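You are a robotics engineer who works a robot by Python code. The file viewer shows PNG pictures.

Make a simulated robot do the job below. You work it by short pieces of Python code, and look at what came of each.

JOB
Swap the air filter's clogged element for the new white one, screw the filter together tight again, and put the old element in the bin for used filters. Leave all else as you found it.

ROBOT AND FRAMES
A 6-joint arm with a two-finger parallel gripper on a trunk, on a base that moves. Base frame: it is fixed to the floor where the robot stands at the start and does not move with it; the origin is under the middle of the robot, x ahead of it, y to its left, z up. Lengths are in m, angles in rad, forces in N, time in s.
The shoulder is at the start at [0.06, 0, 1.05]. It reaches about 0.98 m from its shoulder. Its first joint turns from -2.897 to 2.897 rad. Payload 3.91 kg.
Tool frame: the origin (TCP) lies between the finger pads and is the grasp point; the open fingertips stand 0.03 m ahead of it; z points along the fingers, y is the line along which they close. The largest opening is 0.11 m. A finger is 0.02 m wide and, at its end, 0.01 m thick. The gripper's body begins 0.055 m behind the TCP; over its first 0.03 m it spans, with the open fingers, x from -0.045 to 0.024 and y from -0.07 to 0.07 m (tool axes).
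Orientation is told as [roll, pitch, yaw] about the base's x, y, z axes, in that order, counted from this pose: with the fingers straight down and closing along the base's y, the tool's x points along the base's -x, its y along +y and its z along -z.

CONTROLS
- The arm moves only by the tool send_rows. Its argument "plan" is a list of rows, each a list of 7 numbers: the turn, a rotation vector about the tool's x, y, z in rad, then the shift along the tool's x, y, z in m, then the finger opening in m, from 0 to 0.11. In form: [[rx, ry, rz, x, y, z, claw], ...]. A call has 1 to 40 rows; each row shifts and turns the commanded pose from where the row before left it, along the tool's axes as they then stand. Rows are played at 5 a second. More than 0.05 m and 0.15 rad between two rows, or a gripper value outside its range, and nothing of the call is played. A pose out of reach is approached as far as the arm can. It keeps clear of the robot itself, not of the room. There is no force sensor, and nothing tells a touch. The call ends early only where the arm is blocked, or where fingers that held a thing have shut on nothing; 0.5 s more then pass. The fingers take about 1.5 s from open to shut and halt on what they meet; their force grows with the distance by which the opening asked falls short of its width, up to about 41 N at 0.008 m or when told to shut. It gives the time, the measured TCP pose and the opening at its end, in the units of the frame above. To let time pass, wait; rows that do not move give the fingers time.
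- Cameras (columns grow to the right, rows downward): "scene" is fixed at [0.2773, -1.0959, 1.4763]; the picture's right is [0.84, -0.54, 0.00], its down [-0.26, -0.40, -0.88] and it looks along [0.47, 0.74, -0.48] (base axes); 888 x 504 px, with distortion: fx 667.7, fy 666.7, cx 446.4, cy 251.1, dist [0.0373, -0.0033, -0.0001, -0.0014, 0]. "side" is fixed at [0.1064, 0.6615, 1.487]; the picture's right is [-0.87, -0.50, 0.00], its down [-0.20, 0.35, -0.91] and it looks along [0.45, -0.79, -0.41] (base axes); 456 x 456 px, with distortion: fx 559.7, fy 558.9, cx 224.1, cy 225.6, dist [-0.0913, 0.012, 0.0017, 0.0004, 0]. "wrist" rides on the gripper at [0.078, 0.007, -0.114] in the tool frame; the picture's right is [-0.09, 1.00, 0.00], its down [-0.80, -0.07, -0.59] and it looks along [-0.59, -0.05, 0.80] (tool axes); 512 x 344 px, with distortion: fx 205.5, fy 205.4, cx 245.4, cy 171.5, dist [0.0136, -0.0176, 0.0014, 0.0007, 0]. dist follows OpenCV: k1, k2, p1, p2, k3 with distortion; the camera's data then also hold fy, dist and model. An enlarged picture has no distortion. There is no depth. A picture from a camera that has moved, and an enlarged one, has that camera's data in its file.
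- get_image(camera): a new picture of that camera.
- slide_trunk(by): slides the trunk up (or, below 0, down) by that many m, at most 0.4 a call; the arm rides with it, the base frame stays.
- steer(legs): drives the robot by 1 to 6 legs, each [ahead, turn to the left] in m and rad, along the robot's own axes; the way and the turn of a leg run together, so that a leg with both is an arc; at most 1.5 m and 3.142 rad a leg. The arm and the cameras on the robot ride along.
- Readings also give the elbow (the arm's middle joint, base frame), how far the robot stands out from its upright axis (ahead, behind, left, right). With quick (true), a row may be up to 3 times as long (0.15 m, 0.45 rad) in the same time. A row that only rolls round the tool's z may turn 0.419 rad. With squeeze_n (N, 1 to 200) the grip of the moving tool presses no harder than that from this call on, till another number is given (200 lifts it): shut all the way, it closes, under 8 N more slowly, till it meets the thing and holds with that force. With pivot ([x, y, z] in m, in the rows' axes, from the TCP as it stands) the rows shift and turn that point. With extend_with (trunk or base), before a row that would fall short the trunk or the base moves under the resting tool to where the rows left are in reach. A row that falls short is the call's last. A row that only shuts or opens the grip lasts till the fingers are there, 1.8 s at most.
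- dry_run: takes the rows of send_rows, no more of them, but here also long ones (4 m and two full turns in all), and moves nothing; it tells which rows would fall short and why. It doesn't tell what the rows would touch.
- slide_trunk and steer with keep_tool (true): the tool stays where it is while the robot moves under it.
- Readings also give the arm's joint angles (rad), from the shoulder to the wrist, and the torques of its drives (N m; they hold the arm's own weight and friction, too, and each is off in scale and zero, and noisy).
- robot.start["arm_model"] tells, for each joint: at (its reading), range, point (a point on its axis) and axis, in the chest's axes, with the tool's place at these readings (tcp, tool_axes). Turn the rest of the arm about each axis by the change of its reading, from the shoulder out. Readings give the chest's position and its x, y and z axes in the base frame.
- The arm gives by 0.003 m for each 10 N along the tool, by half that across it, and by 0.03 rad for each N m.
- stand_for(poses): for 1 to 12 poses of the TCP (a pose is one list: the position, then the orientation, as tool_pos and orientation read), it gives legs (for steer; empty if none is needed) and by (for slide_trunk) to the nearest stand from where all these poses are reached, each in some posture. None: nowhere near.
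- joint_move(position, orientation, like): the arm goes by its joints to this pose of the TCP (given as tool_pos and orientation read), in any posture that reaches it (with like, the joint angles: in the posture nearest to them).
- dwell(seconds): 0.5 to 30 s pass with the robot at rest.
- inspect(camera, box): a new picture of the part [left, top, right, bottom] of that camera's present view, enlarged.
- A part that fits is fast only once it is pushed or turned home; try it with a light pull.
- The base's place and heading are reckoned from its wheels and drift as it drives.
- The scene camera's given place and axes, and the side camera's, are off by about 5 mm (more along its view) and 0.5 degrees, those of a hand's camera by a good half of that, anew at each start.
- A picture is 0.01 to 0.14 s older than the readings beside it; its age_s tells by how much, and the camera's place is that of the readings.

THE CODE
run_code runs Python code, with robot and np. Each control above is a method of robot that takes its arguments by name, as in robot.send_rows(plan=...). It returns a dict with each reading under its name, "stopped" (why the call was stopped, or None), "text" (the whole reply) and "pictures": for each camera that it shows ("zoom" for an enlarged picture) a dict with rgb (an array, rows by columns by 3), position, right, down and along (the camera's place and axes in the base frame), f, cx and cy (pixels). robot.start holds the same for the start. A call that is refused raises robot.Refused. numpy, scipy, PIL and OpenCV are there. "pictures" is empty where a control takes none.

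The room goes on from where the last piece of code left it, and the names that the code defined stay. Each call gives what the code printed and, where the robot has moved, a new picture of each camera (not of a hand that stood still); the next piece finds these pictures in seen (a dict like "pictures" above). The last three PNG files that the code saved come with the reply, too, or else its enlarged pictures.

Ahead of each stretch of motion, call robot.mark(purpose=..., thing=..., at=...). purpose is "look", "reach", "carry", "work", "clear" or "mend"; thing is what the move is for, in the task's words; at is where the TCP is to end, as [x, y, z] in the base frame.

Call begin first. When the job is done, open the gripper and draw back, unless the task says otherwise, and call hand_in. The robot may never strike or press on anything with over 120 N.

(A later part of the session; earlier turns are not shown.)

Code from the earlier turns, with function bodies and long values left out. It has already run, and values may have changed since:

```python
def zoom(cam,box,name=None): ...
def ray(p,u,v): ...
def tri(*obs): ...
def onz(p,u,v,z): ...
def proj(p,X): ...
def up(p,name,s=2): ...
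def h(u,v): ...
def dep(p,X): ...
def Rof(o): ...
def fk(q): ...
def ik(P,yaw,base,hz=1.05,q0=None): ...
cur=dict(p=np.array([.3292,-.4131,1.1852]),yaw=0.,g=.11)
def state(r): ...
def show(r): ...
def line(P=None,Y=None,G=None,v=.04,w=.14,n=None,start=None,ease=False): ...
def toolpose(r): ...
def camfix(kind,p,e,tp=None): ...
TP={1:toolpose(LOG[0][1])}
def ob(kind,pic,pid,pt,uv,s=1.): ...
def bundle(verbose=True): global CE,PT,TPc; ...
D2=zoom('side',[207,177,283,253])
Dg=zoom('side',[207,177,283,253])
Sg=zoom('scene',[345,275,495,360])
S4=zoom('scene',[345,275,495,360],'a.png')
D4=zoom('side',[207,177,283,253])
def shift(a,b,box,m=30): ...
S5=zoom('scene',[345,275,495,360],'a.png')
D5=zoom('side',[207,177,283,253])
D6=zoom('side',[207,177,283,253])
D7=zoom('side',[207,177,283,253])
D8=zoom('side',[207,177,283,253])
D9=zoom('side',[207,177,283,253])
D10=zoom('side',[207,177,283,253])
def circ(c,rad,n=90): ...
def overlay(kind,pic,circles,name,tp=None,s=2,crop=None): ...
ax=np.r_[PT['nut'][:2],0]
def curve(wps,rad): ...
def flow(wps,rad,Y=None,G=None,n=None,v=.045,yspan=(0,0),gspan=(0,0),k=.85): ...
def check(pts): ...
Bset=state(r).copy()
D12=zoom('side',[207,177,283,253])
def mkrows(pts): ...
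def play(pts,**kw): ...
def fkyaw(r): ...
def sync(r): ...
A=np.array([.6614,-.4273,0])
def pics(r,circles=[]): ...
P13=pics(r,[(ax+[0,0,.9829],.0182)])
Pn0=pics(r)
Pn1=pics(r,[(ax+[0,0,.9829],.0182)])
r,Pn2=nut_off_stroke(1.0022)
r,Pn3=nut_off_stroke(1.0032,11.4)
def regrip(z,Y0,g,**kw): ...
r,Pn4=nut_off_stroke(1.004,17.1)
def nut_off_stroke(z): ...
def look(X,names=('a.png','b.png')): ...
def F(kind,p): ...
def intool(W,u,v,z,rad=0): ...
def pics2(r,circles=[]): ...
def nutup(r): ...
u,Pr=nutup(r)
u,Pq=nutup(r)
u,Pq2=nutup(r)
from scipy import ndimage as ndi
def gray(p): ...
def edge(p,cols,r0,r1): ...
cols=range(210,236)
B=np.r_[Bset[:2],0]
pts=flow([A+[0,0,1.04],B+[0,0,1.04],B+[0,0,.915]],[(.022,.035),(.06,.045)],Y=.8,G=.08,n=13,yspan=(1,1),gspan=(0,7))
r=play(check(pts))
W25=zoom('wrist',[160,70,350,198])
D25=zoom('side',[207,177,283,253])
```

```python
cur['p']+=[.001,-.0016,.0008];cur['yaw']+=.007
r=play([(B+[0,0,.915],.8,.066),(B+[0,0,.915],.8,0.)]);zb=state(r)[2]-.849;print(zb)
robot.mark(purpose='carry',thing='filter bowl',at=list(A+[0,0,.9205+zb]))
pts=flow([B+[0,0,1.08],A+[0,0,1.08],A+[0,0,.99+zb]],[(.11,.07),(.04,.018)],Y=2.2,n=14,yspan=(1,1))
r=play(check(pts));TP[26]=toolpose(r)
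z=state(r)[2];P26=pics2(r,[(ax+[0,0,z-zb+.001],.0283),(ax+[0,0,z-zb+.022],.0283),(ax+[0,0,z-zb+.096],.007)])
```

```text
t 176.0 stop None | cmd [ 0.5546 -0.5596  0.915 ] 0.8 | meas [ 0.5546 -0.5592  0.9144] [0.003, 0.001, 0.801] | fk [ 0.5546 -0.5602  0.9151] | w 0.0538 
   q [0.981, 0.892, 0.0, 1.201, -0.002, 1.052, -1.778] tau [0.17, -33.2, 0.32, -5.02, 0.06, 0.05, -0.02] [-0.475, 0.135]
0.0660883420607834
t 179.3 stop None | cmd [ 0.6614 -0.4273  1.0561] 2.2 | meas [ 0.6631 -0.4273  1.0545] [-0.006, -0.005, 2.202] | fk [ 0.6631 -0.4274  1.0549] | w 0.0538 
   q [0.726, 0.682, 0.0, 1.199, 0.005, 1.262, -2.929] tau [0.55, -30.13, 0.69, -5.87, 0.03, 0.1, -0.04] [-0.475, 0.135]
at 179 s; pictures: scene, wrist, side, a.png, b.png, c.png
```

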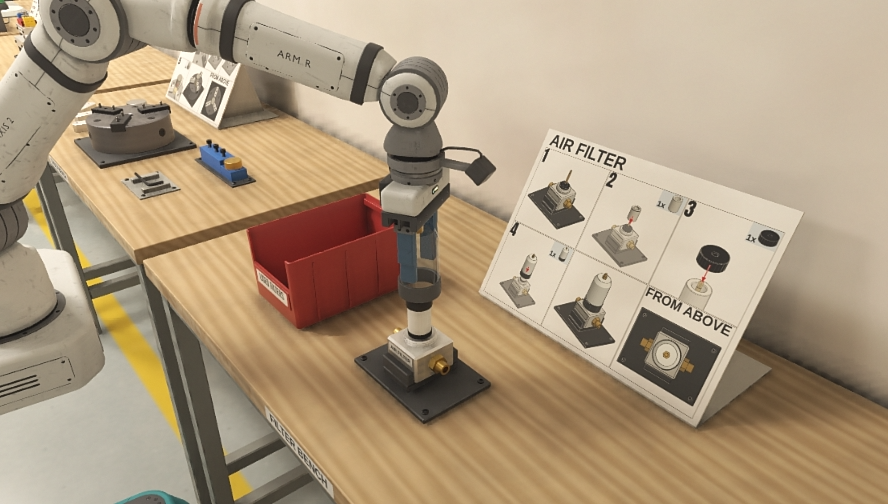

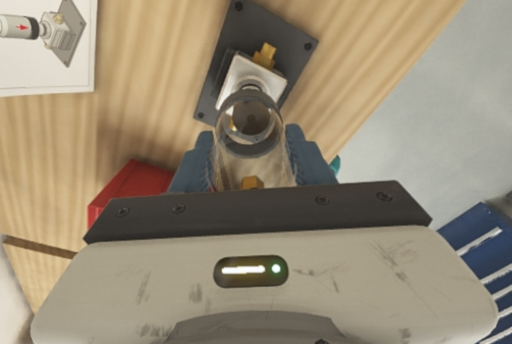

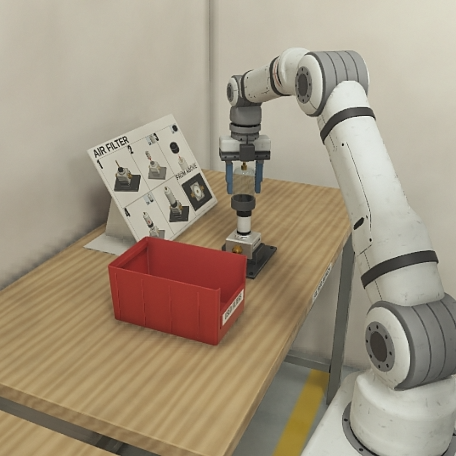

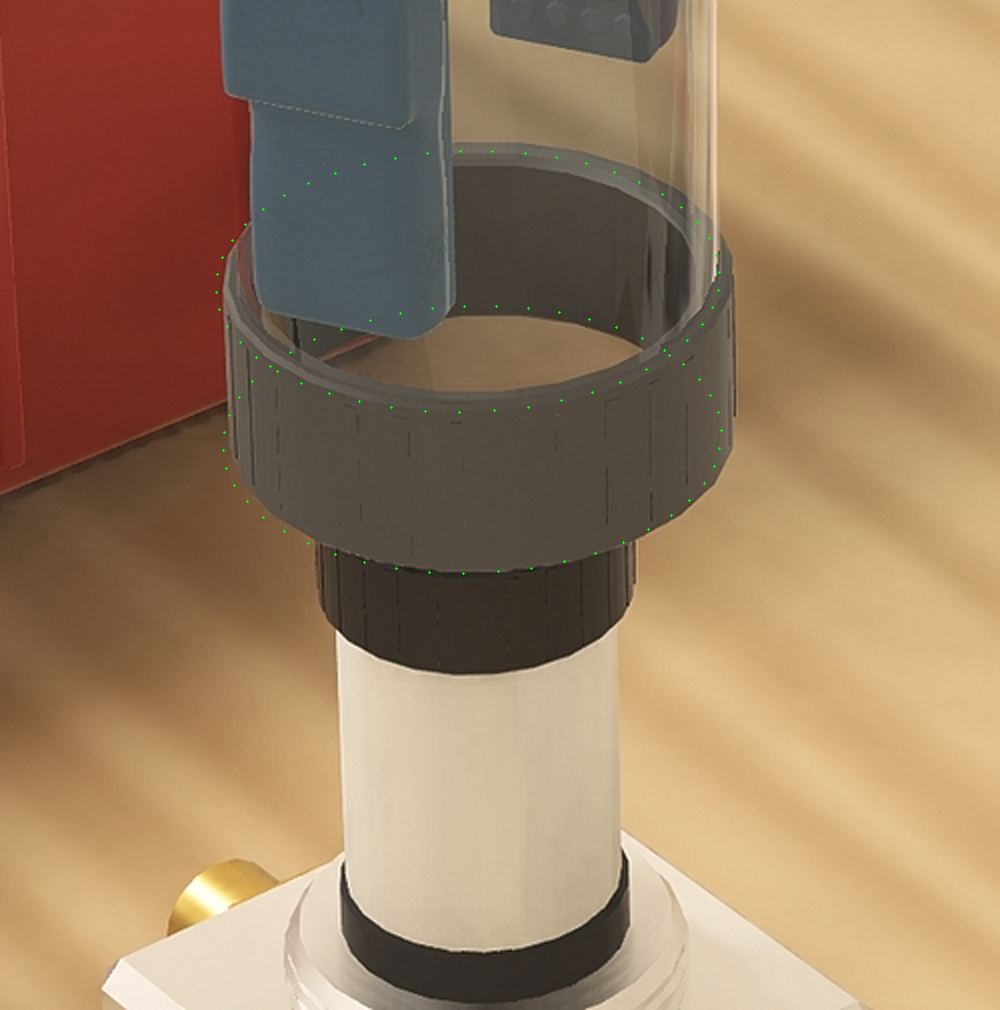

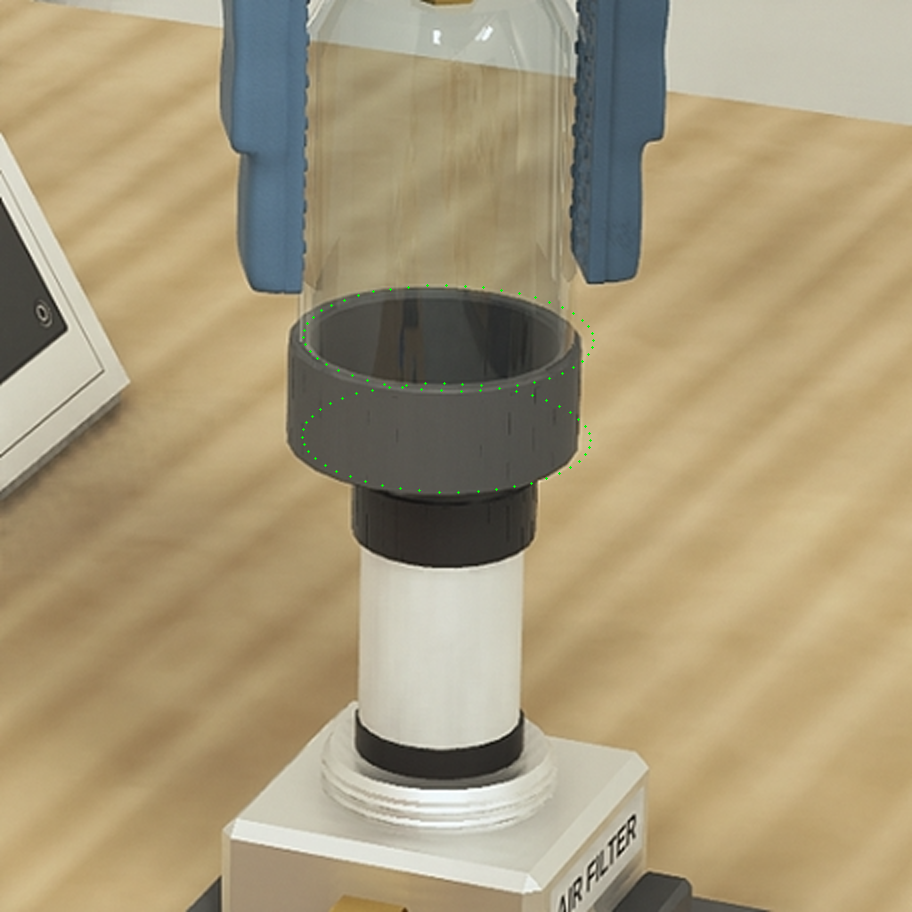

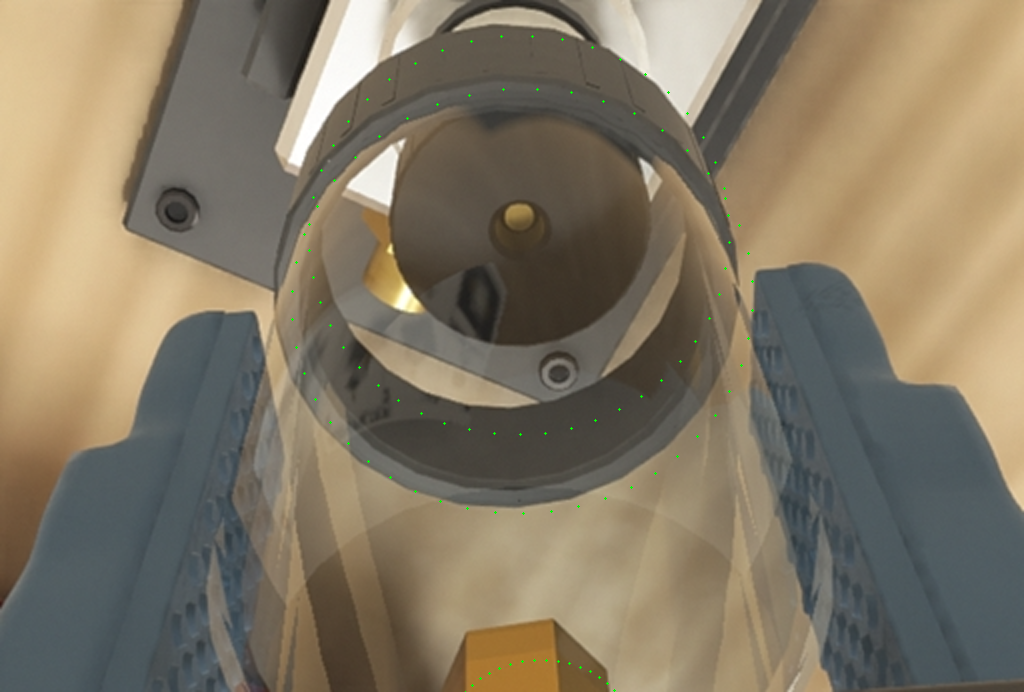

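```python
cur['p']+=[.0016,.0007,-.0005]
robot.mark(purpose='carry',thing='filter bowl',at=list(A+[0,0,.9205+zb]))
a=line(A+[0,0,.983+zb],n=1);a+=line(A+[0,0,.934+zb],n=4,start=a[-1]);a+=line(A+[0,0,.928+zb],n=1,start=a[-1])
r=play(a)
z=state(r)[2];P27=pics2(r,[(ax+[0,0,z-zb+.001],.0283),(ax+[0,0,z-zb+.022],.0283),(ax+[0,0,z-zb+.096],.007)])
```

```text
t 180.9 stop None | cmd [ 0.6614 -0.4273  0.9941] 2.2 | meas [ 0.6597 -0.4262  0.9935] [-0.006, -0.004, 2.202] | fk [ 0.6607 -0.427   0.9933] | w 0.0538 
   q [0.728, 0.726, 0.0, 1.292, 0.005, 1.127, -2.929] tau [0.29, -31.38, -0.04, -5.23, 0.06, 0.26, 0.03] [-0.475, 0.135]
at 181 s; pictures: scene, wrist, side, a.png, b.png, c.png
```

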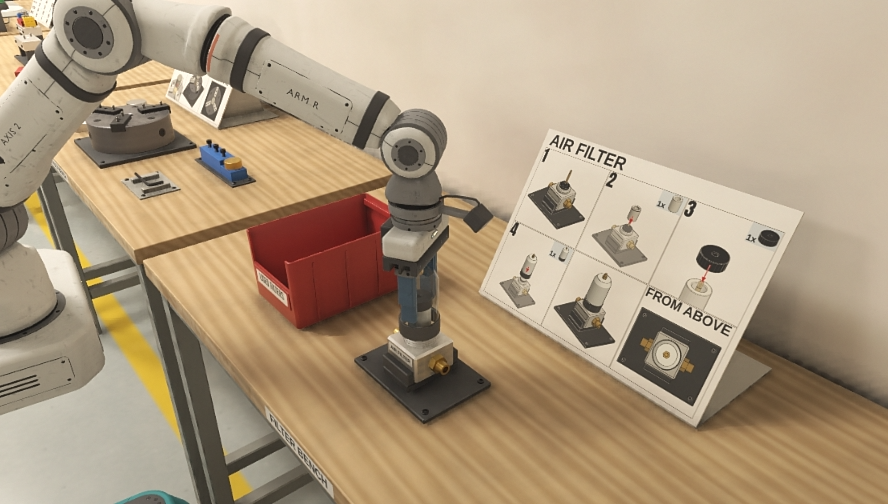

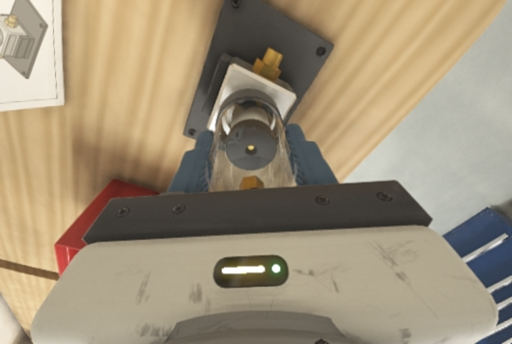

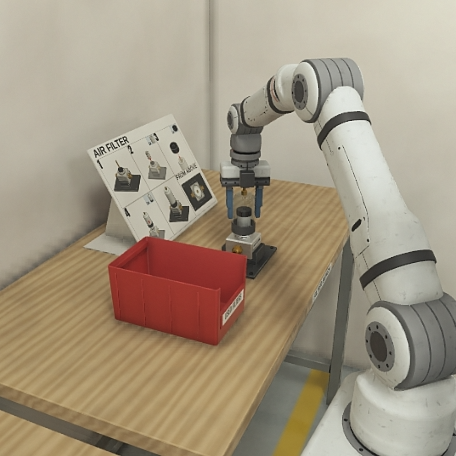

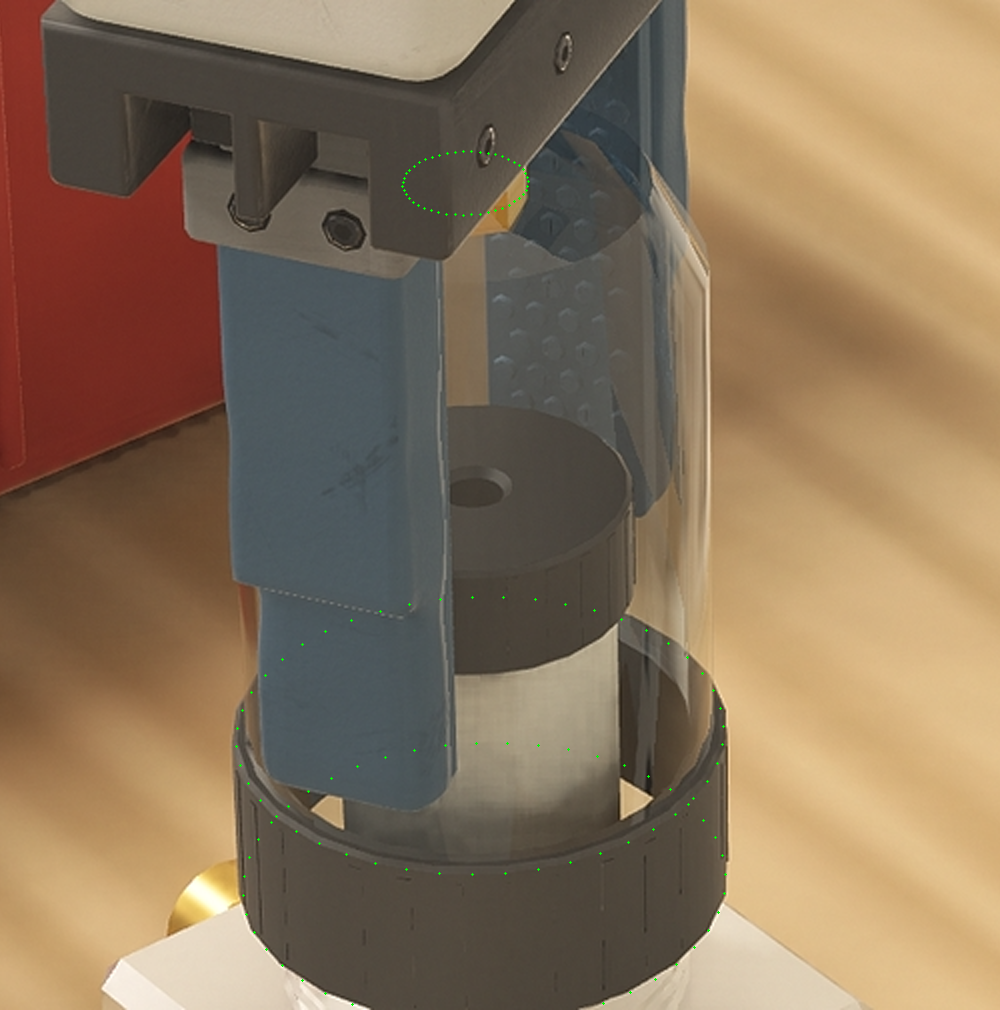

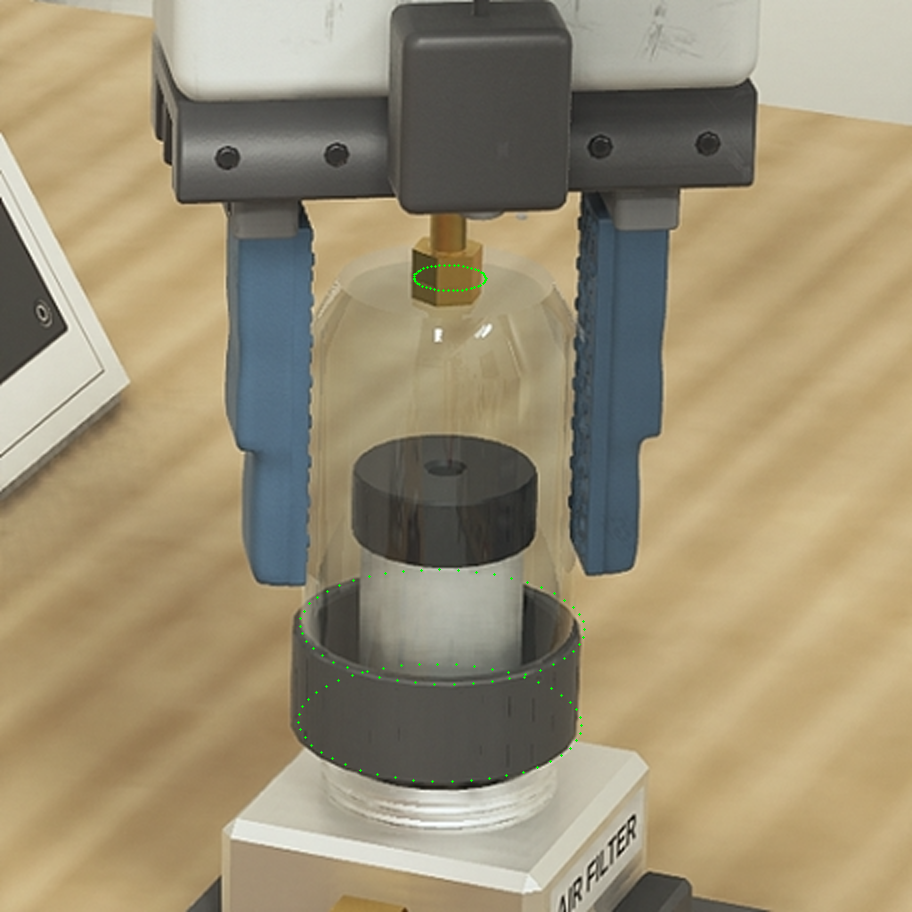

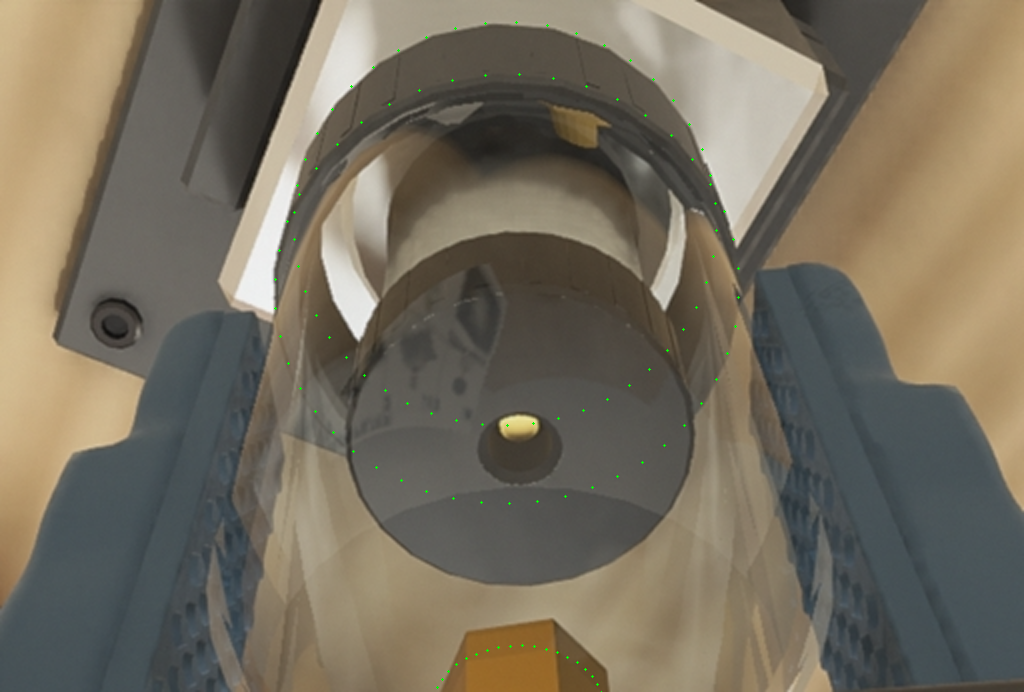

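```python
cur['R']=Rof([-.004,-.003,2.2]);cur['p']+=[.0003,.0005,0]
def hexrow(D):
    im=ndi.gaussian_filter(D['rgb'].astype(float),(.8,.8,0));y=im[...,2]/im[...,0];out=[]
    for c in range(217,231):
        d=np.diff(y[108:150,c]);i=d.argmax();lo=max(0,i-2);w=np.clip(d[lo:i+3],0,None)**2;out.append(108+lo+.5+(w*np.arange(len(w))).sum()/w.sum())
    return np.mean(out)
h0=hexrow(Dg);print([round((h0-hexrow(p))/2.38,2) for p in (D2,D4,D5,D6,D7,D8,D9,D10)])
def bowlup(r):
    S=zoom('scene',[345,275,495,360],'a.png');D=zoom('side',[207,177,283,253]);up(D,'b.png');W=zoom('wrist',[150,60,360,201]);up(W,'c.png')
    u=(h0-hexrow(D))/2.38;print('bowl up mm',round(u,2));return u,(S,D,W)
r=play(line(A+[0,0,.9845],n=3));u,Pb=bowlup(r)
```

```text
[np.float64(0.01), np.float64(0.71), np.float64(2.71), np.float64(2.74), np.float64(5.48), np.float64(5.46), np.float64(8.16), np.float64(11.8)]
t 181.6 stop None | cmd [ 0.6614 -0.4273  0.9845] 2.2 | meas [ 0.6601 -0.4275  0.9873] [0.002, -0.003, 2.201] | fk [ 0.6612 -0.427   0.9863] | w 0.054 
   q [0.726, 0.733, 0.0, 1.299, 0.0, 1.112, -2.927] tau [1.21, -26.49, 0.43, -3.6, -0.3, 0.56, 0.08] [-0.475, 0.135]
bowl up mm 5.72
at 182 s; pictures: scene, wrist, side, a.png, b.png, c.png
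```

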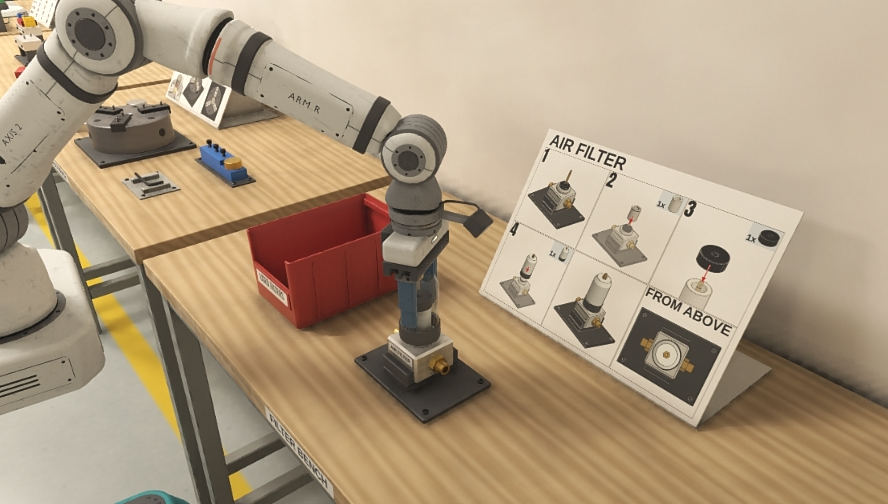

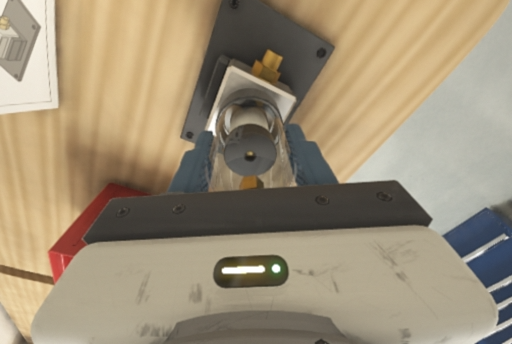

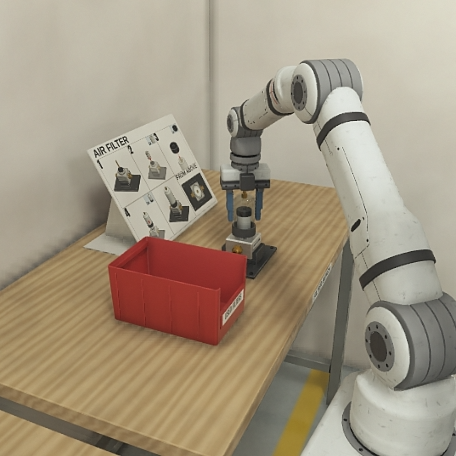

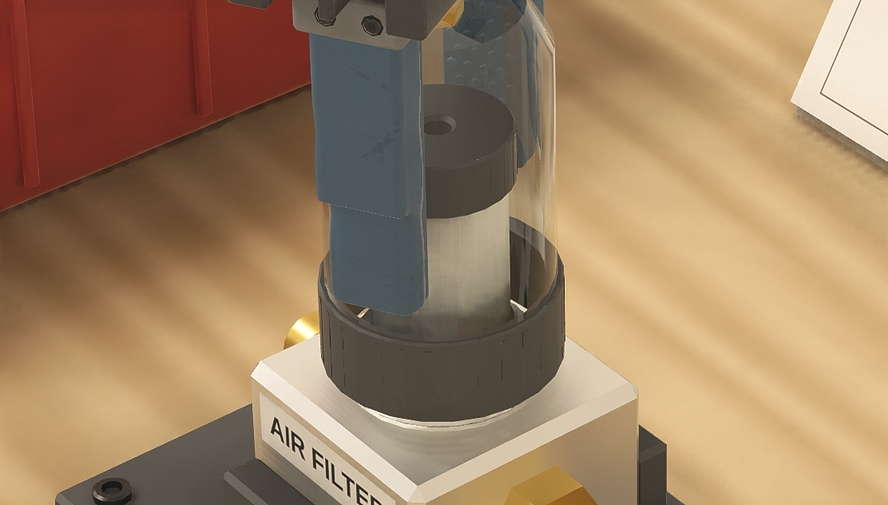

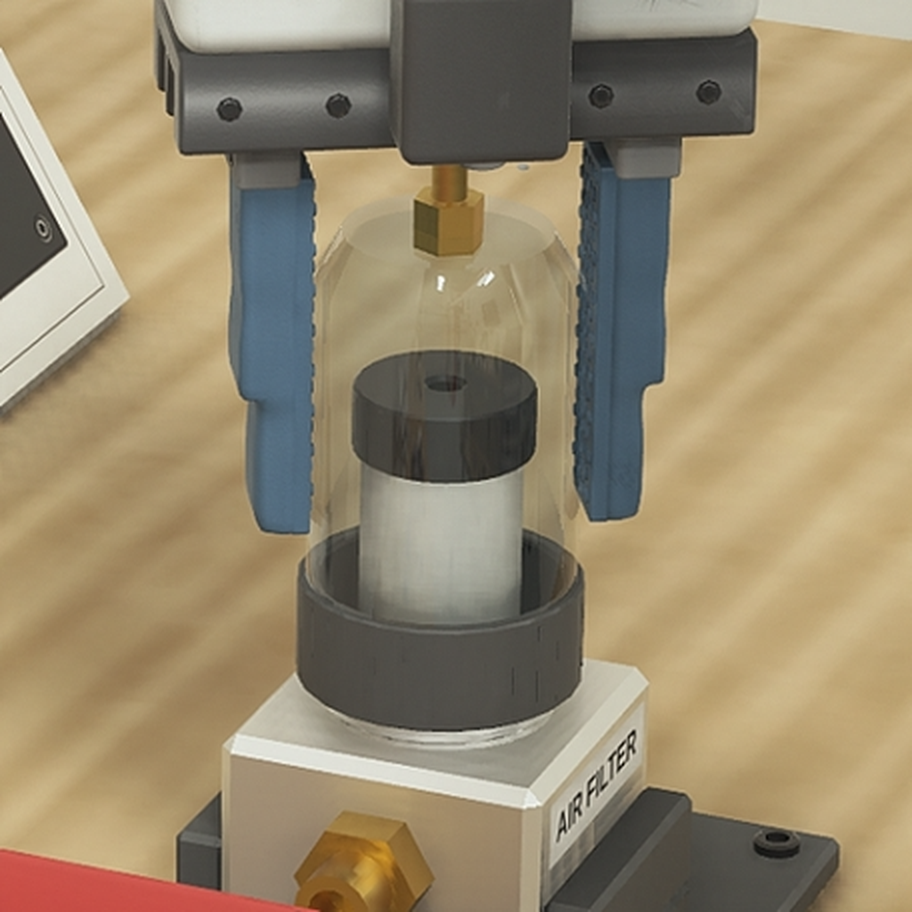

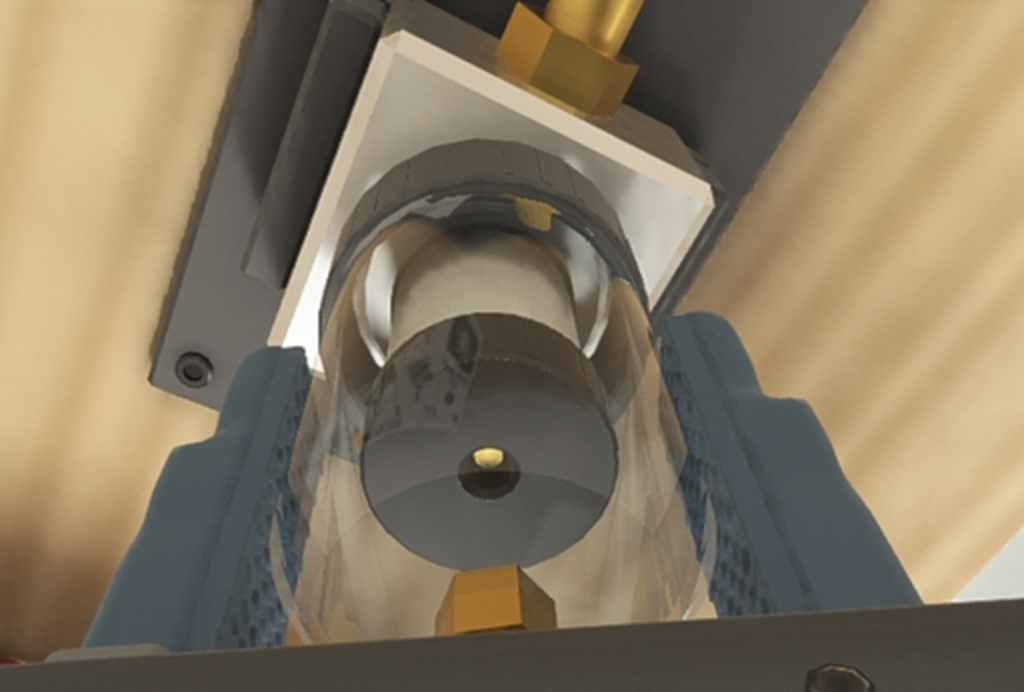

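```python
robot.mark(purpose='work',thing='filter bowl',at=list(A+[0,0,.9836]))
r=play(line(A+[0,0,.982],Y=-3.5,w=.26));u,Pb1=bowlup(r)
if u<3.8:
    robot.mark(purpose='work',thing='filter bowl',at=list(A+[0,0,.9805]))
    r=regrip(.983,2.2,.066)
    r=play(line(A+[0,0,.9803],Y=-3.1,w=.28));u,Pb2=bowlup(r)
```

```text
t 186.4 stop None | cmd [ 0.6614 -0.4273  0.982 ] -3.5 | meas [ 0.6597 -0.4271  0.9839] [0.001, -0.001, 2.785] | fk [ 0.6598 -0.428   0.9833] | w 0.0542 
   q [0.728, 0.735, 0.0, 1.304, -0.002, 1.105, 2.773] tau [1.42, -28.62, 0.24, -3.99, -0.56, 0.58, 0.08] [-0.475, 0.135]
bowl up mm 3.31
t 191.5 stop None | cmd [ 0.6614 -0.4273  0.983 ] 2.2 | meas [ 0.66   -0.4262  0.9834] [0.005, 0.0, 2.2] | fk [ 0.6606 -0.4277  0.9833] | w 0.0537 
   q [0.726, 0.735, 0.0, 1.304, -0.005, 1.103, -2.923] tau [1.78, -29.94, 0.56, -4.69, -0.72, 0.54, 0.02] [-0.475, 0.135]
t 195.8 stop None | cmd [ 0.6614 -0.4273  0.9803] -3.1 | meas [ 0.6604 -0.4258  0.98  ] [0.004, 0.001, -3.096] | fk [ 0.6607 -0.4271  0.9809] | w 0.0536 
   q [0.726, 0.735, 0.0, 1.311, -0.002, 1.093, 2.372] tau [-0.24, -33.88, 0.11, -6.44, 0.13, 0.0, 0.1] [-0.475, 0.135]
bowl up mm 1.16
at 196 s; pictures: scene, wrist, side, a.png, b.png, c.png
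```

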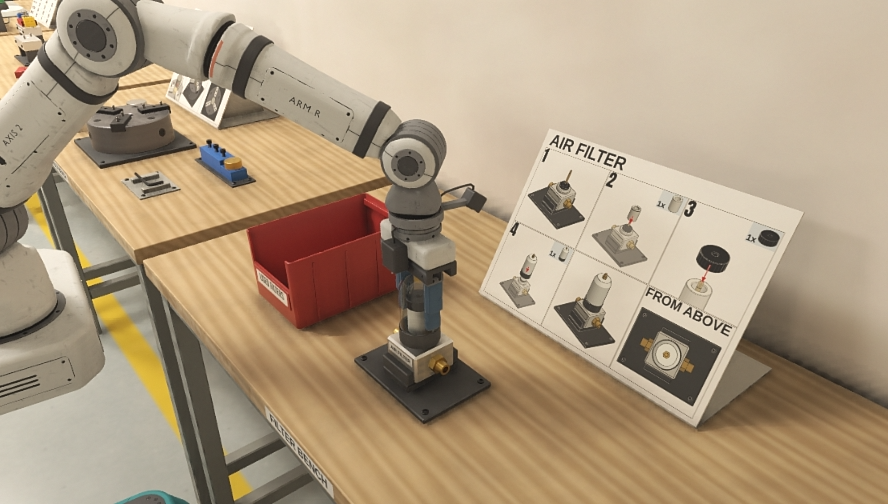

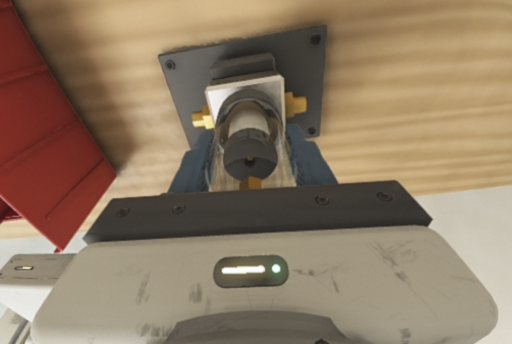

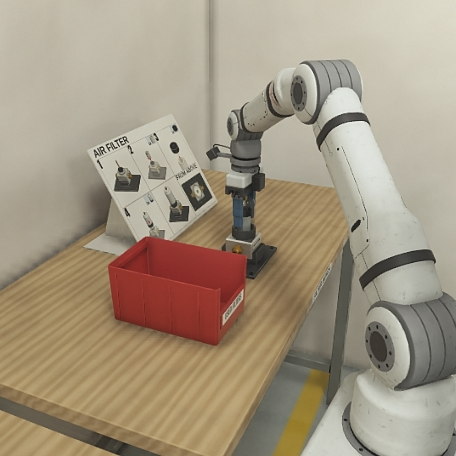

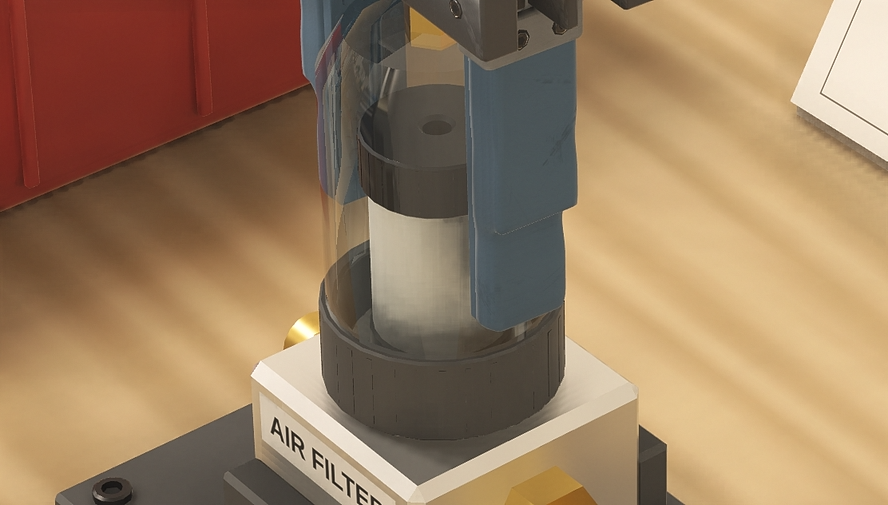

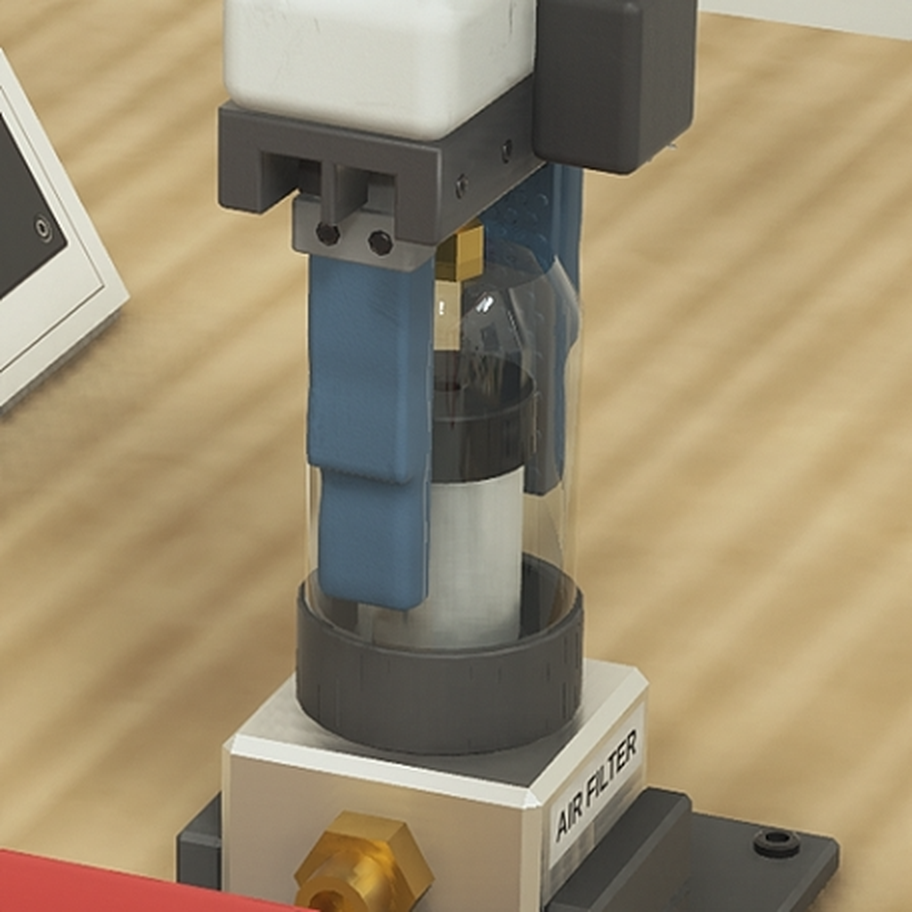

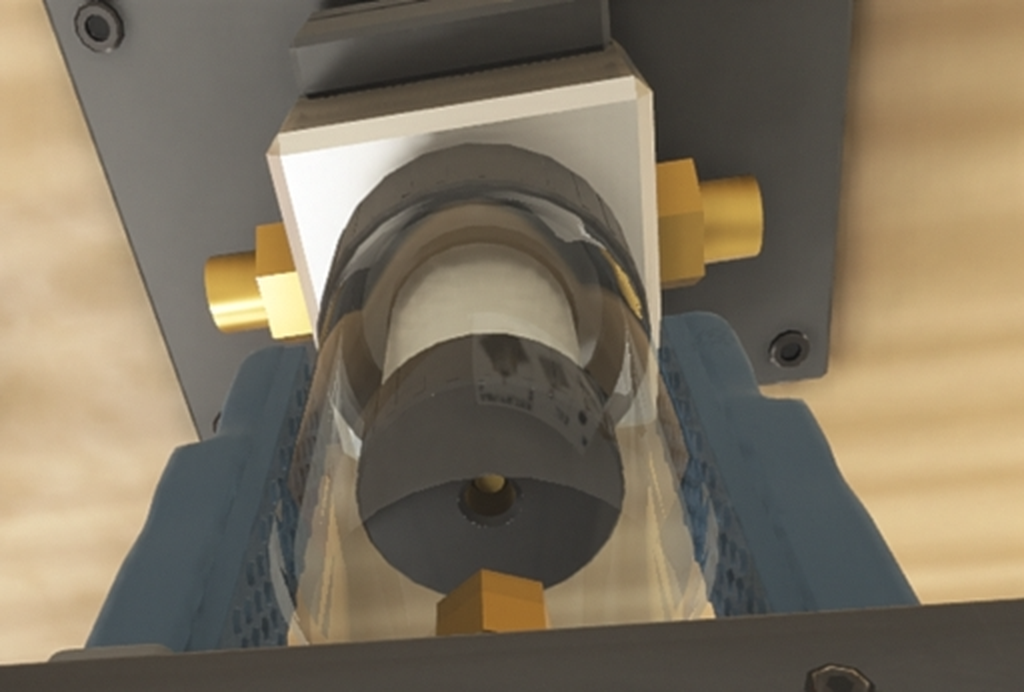

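```python
def ringup(S,D):
    return round((edge(Sg,range(425,460),425,450)-edge(S,range(425,460),425,450))/3.5,3),round((edge(Dg,range(205,235),368,384)-edge(D,range(205,235),368,384))/2.3,3)
print('refs',ringup(S4,D4),ringup(S5,D5),ringup(*Pb1[:2]),ringup(*Pb2[:2]))
cur['p']+=[-.0006,0,.0004]
robot.mark(purpose='work',thing='filter bowl',at=list(A+[0,0,.9797]))
r=regrip(.9805,-.2,.066)
r=play(line(A+[0,0,.9799],Y=-1.3,w=.19))
for i in range(5):
    if r['joint torques'][6]>.7: break
    r=play(line(cur['p']-[0,0,.00007],Y=cur['yaw']-.13,n=1))
u,Pb3=bowlup(r);print(ringup(*Pb3[:2]))
```

```text
refs (np.float64(0.889), np.float64(0.477)) (np.float64(2.902), np.float64(2.225)) (np.float64(3.458), np.float64(3.098)) (np.float64(0.875), np.float64(0.505))
t 199.4 stop None | cmd [ 0.6614 -0.4273  0.9805] -0.2 | meas [ 0.6607 -0.4274  0.9823] [-0.002, -0.002, -0.194] | fk [ 0.6604 -0.4282  0.9816] | w 0.0541 
   q [0.728, 0.735, 0.0, 1.309, 0.0, 1.094, -0.531] tau [0.28, -30.01, 0.43, -5.33, 0.06, 0.06, -0.07] [-0.475, 0.135]
t 201.1 stop None | cmd [ 0.6614 -0.4273  0.9799] -1.3 | meas [ 0.6601 -0.4256  0.9814] [-0.001, -0.002, -1.296] | fk [ 0.6615 -0.4265  0.981 ] | w 0.0538 
   q [0.724, 0.737, 0.0, 1.307, -0.003, 1.098, 0.576] tau [0.02, -30.18, 0.53, -5.0, 0.1, 0.06, 0.14] [-0.475, 0.135]
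t 201.6 stop None | cmd [ 0.6614 -0.4273  0.9798] -1.43 | meas [ 0.6601 -0.4256  0.9813] [-0.001, -0.003, -1.42] | fk [ 0.6614 -0.4264  0.9816] | w 0.0538 
   q [0.724, 0.735, 0.0, 1.309, -0.003, 1.096, 0.7] tau [0.84, -27.75, 0.92, -4.03, 0.11, 0.73, 0.17] [-0.475, 0.135]
t 202.1 stop None | cmd [ 0.6614 -0.4273  0.9798] -1.56 | meas [ 0.6603 -0.4256  0.9813] [-0.001, -0.002, -1.551] | fk [ 0.6608 -0.4276  0.9807] | w 0.0538 
   q [0.726, 0.738, 0.0, 1.306, -0.003, 1.098, 0.826] tau [1.08, -28.32, 0.76, -4.73, -0.25, 0.03, 0.28] [-0.475, 0.135]
t 202.7 stop None | cmd [ 0.6614 -0.4273  0.9797] -1.69 | meas [ 0.6604 -0.4256  0.9812] [-0.002, -0.002, -1.678] | fk [ 0.6605 -0.4273  0.9807] | w 0.0538 
   q [0.726, 0.738, 0.0, 1.306, -0.003, 1.1, 0.955] tau [1.75, -27.85, 0.31, -4.6, -0.25, 0.12, 0.35] [-0.475, 0.135]
t 203.2 stop None | cmd [ 0.6614 -0.4273  0.9796] -1.82 | meas [ 0.6604 -0.4257  0.9812] [-0.002, -0.001, -1.781] | fk [ 0.6619 -0.4268  0.9814] | w 0.0538 
   q [0.724, 0.738, 0.0, 1.304, -0.003, 1.1, 1.058] tau [1.85, -28.74, 0.49, -4.35, -0.1, 0.08, 1.11] [-0.475, 0.135]
bowl up mm 0.02
(np.float64(0.072), np.float64(-0.0))
at 203 s; pictures: scene, wrist, side, a.png, b.png, c.png
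```

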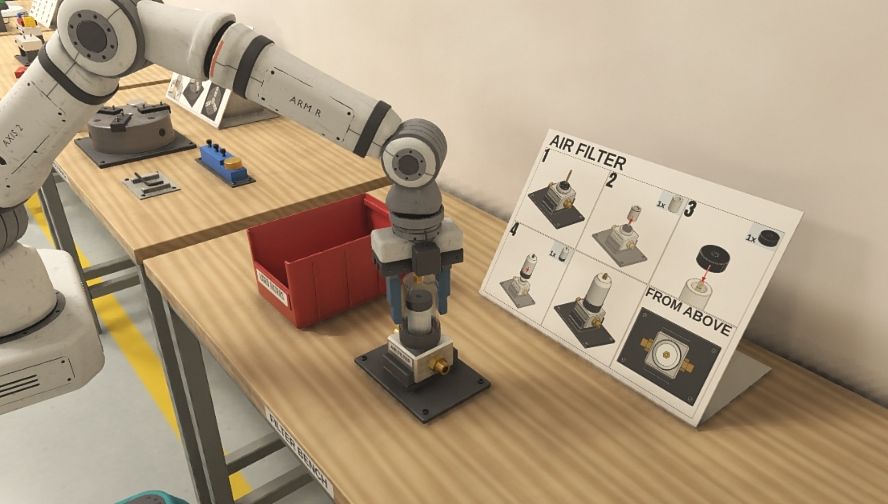

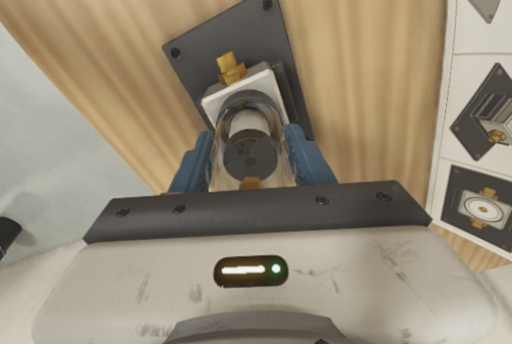

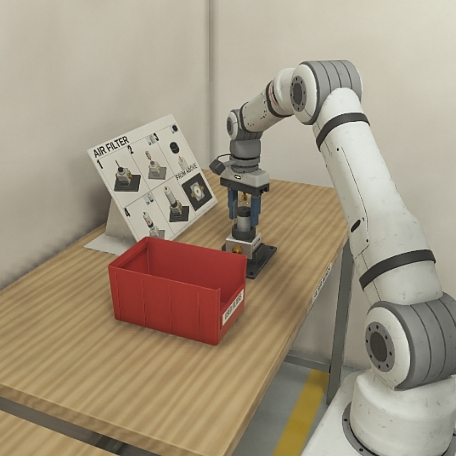

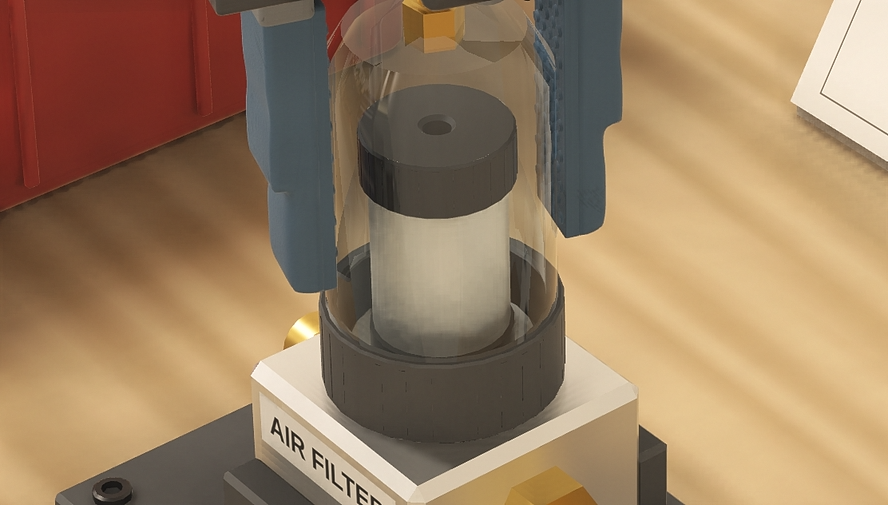

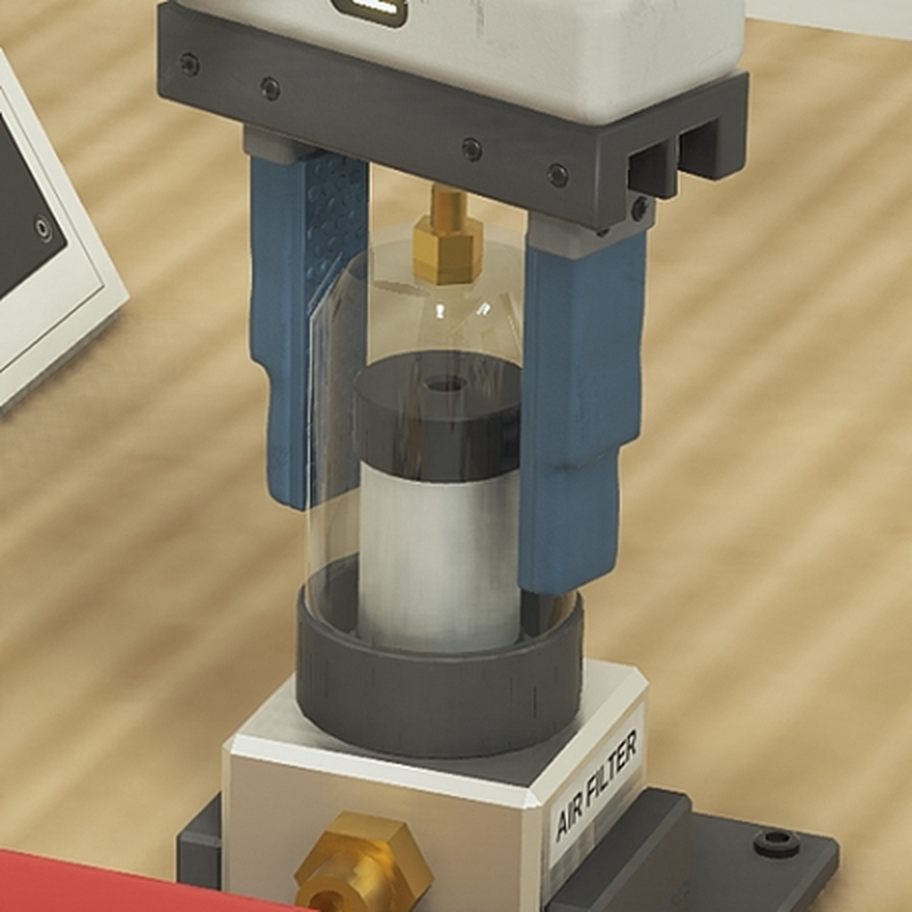

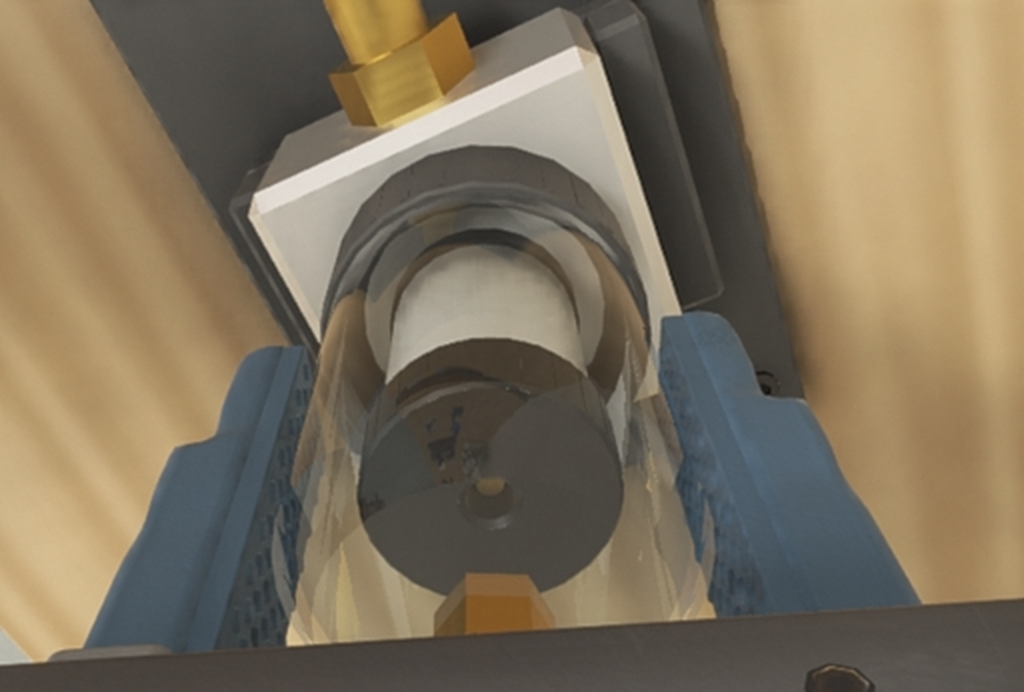

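```python
robot.mark(purpose='clear',thing='filter bowl',at=[.56,-.32,1.15])
r=play(line(G=.085))
pts=flow([A+[0,0,1.11],[.56,-.32,1.15]],[(.04,.06)],Y=-.65,G=.11,n=11,yspan=(3,0))
r=play(check(pts))
u,Pf=bowlup(r);print(ringup(*Pf[:2]),edge(Pf[1],cols,160,181),edge(D2,cols,160,181))
zoom('scene',[350,262,490,362],'a.png');up(zoom('wrist',[230,0,480,168]),'c.png')
```

```text
t 204.1 stop None | cmd [ 0.6614 -0.4273  0.9796] -1.82 | meas [ 0.6611 -0.4268  0.9795] [-0.003, -0.001, -1.816] | fk [ 0.6616 -0.4265  0.9794] | w 0.0849 
   q [0.724, 0.74, 0.0, 1.306, -0.003, 1.098, 1.093] tau [0.36, -31.58, 0.44, -5.28, 0.05, 0.12, 0.12] [-0.475, 0.135]
t 206.8 stop None | cmd [ 0.56 -0.32  1.15] -0.65 | meas [ 0.557  -0.3192  1.1487] [-0.004, -0.002, -0.646] | fk [ 0.5585 -0.3214  1.1487] | w 0.1098 
   q [0.702, 0.241, 0.0, 1.637, -0.005, 1.262, -0.052] tau [0.37, -18.23, 0.28, -5.16, 0.03, 0.25, 0.11] [-0.475, 0.135]
bowl up mm -0.01
(np.float64(-0.639), np.float64(0.008)) 174.750725025587 174.6839598695913
at 207 s; pictures: scene, wrist, side, b.png, a.png, c.png
```

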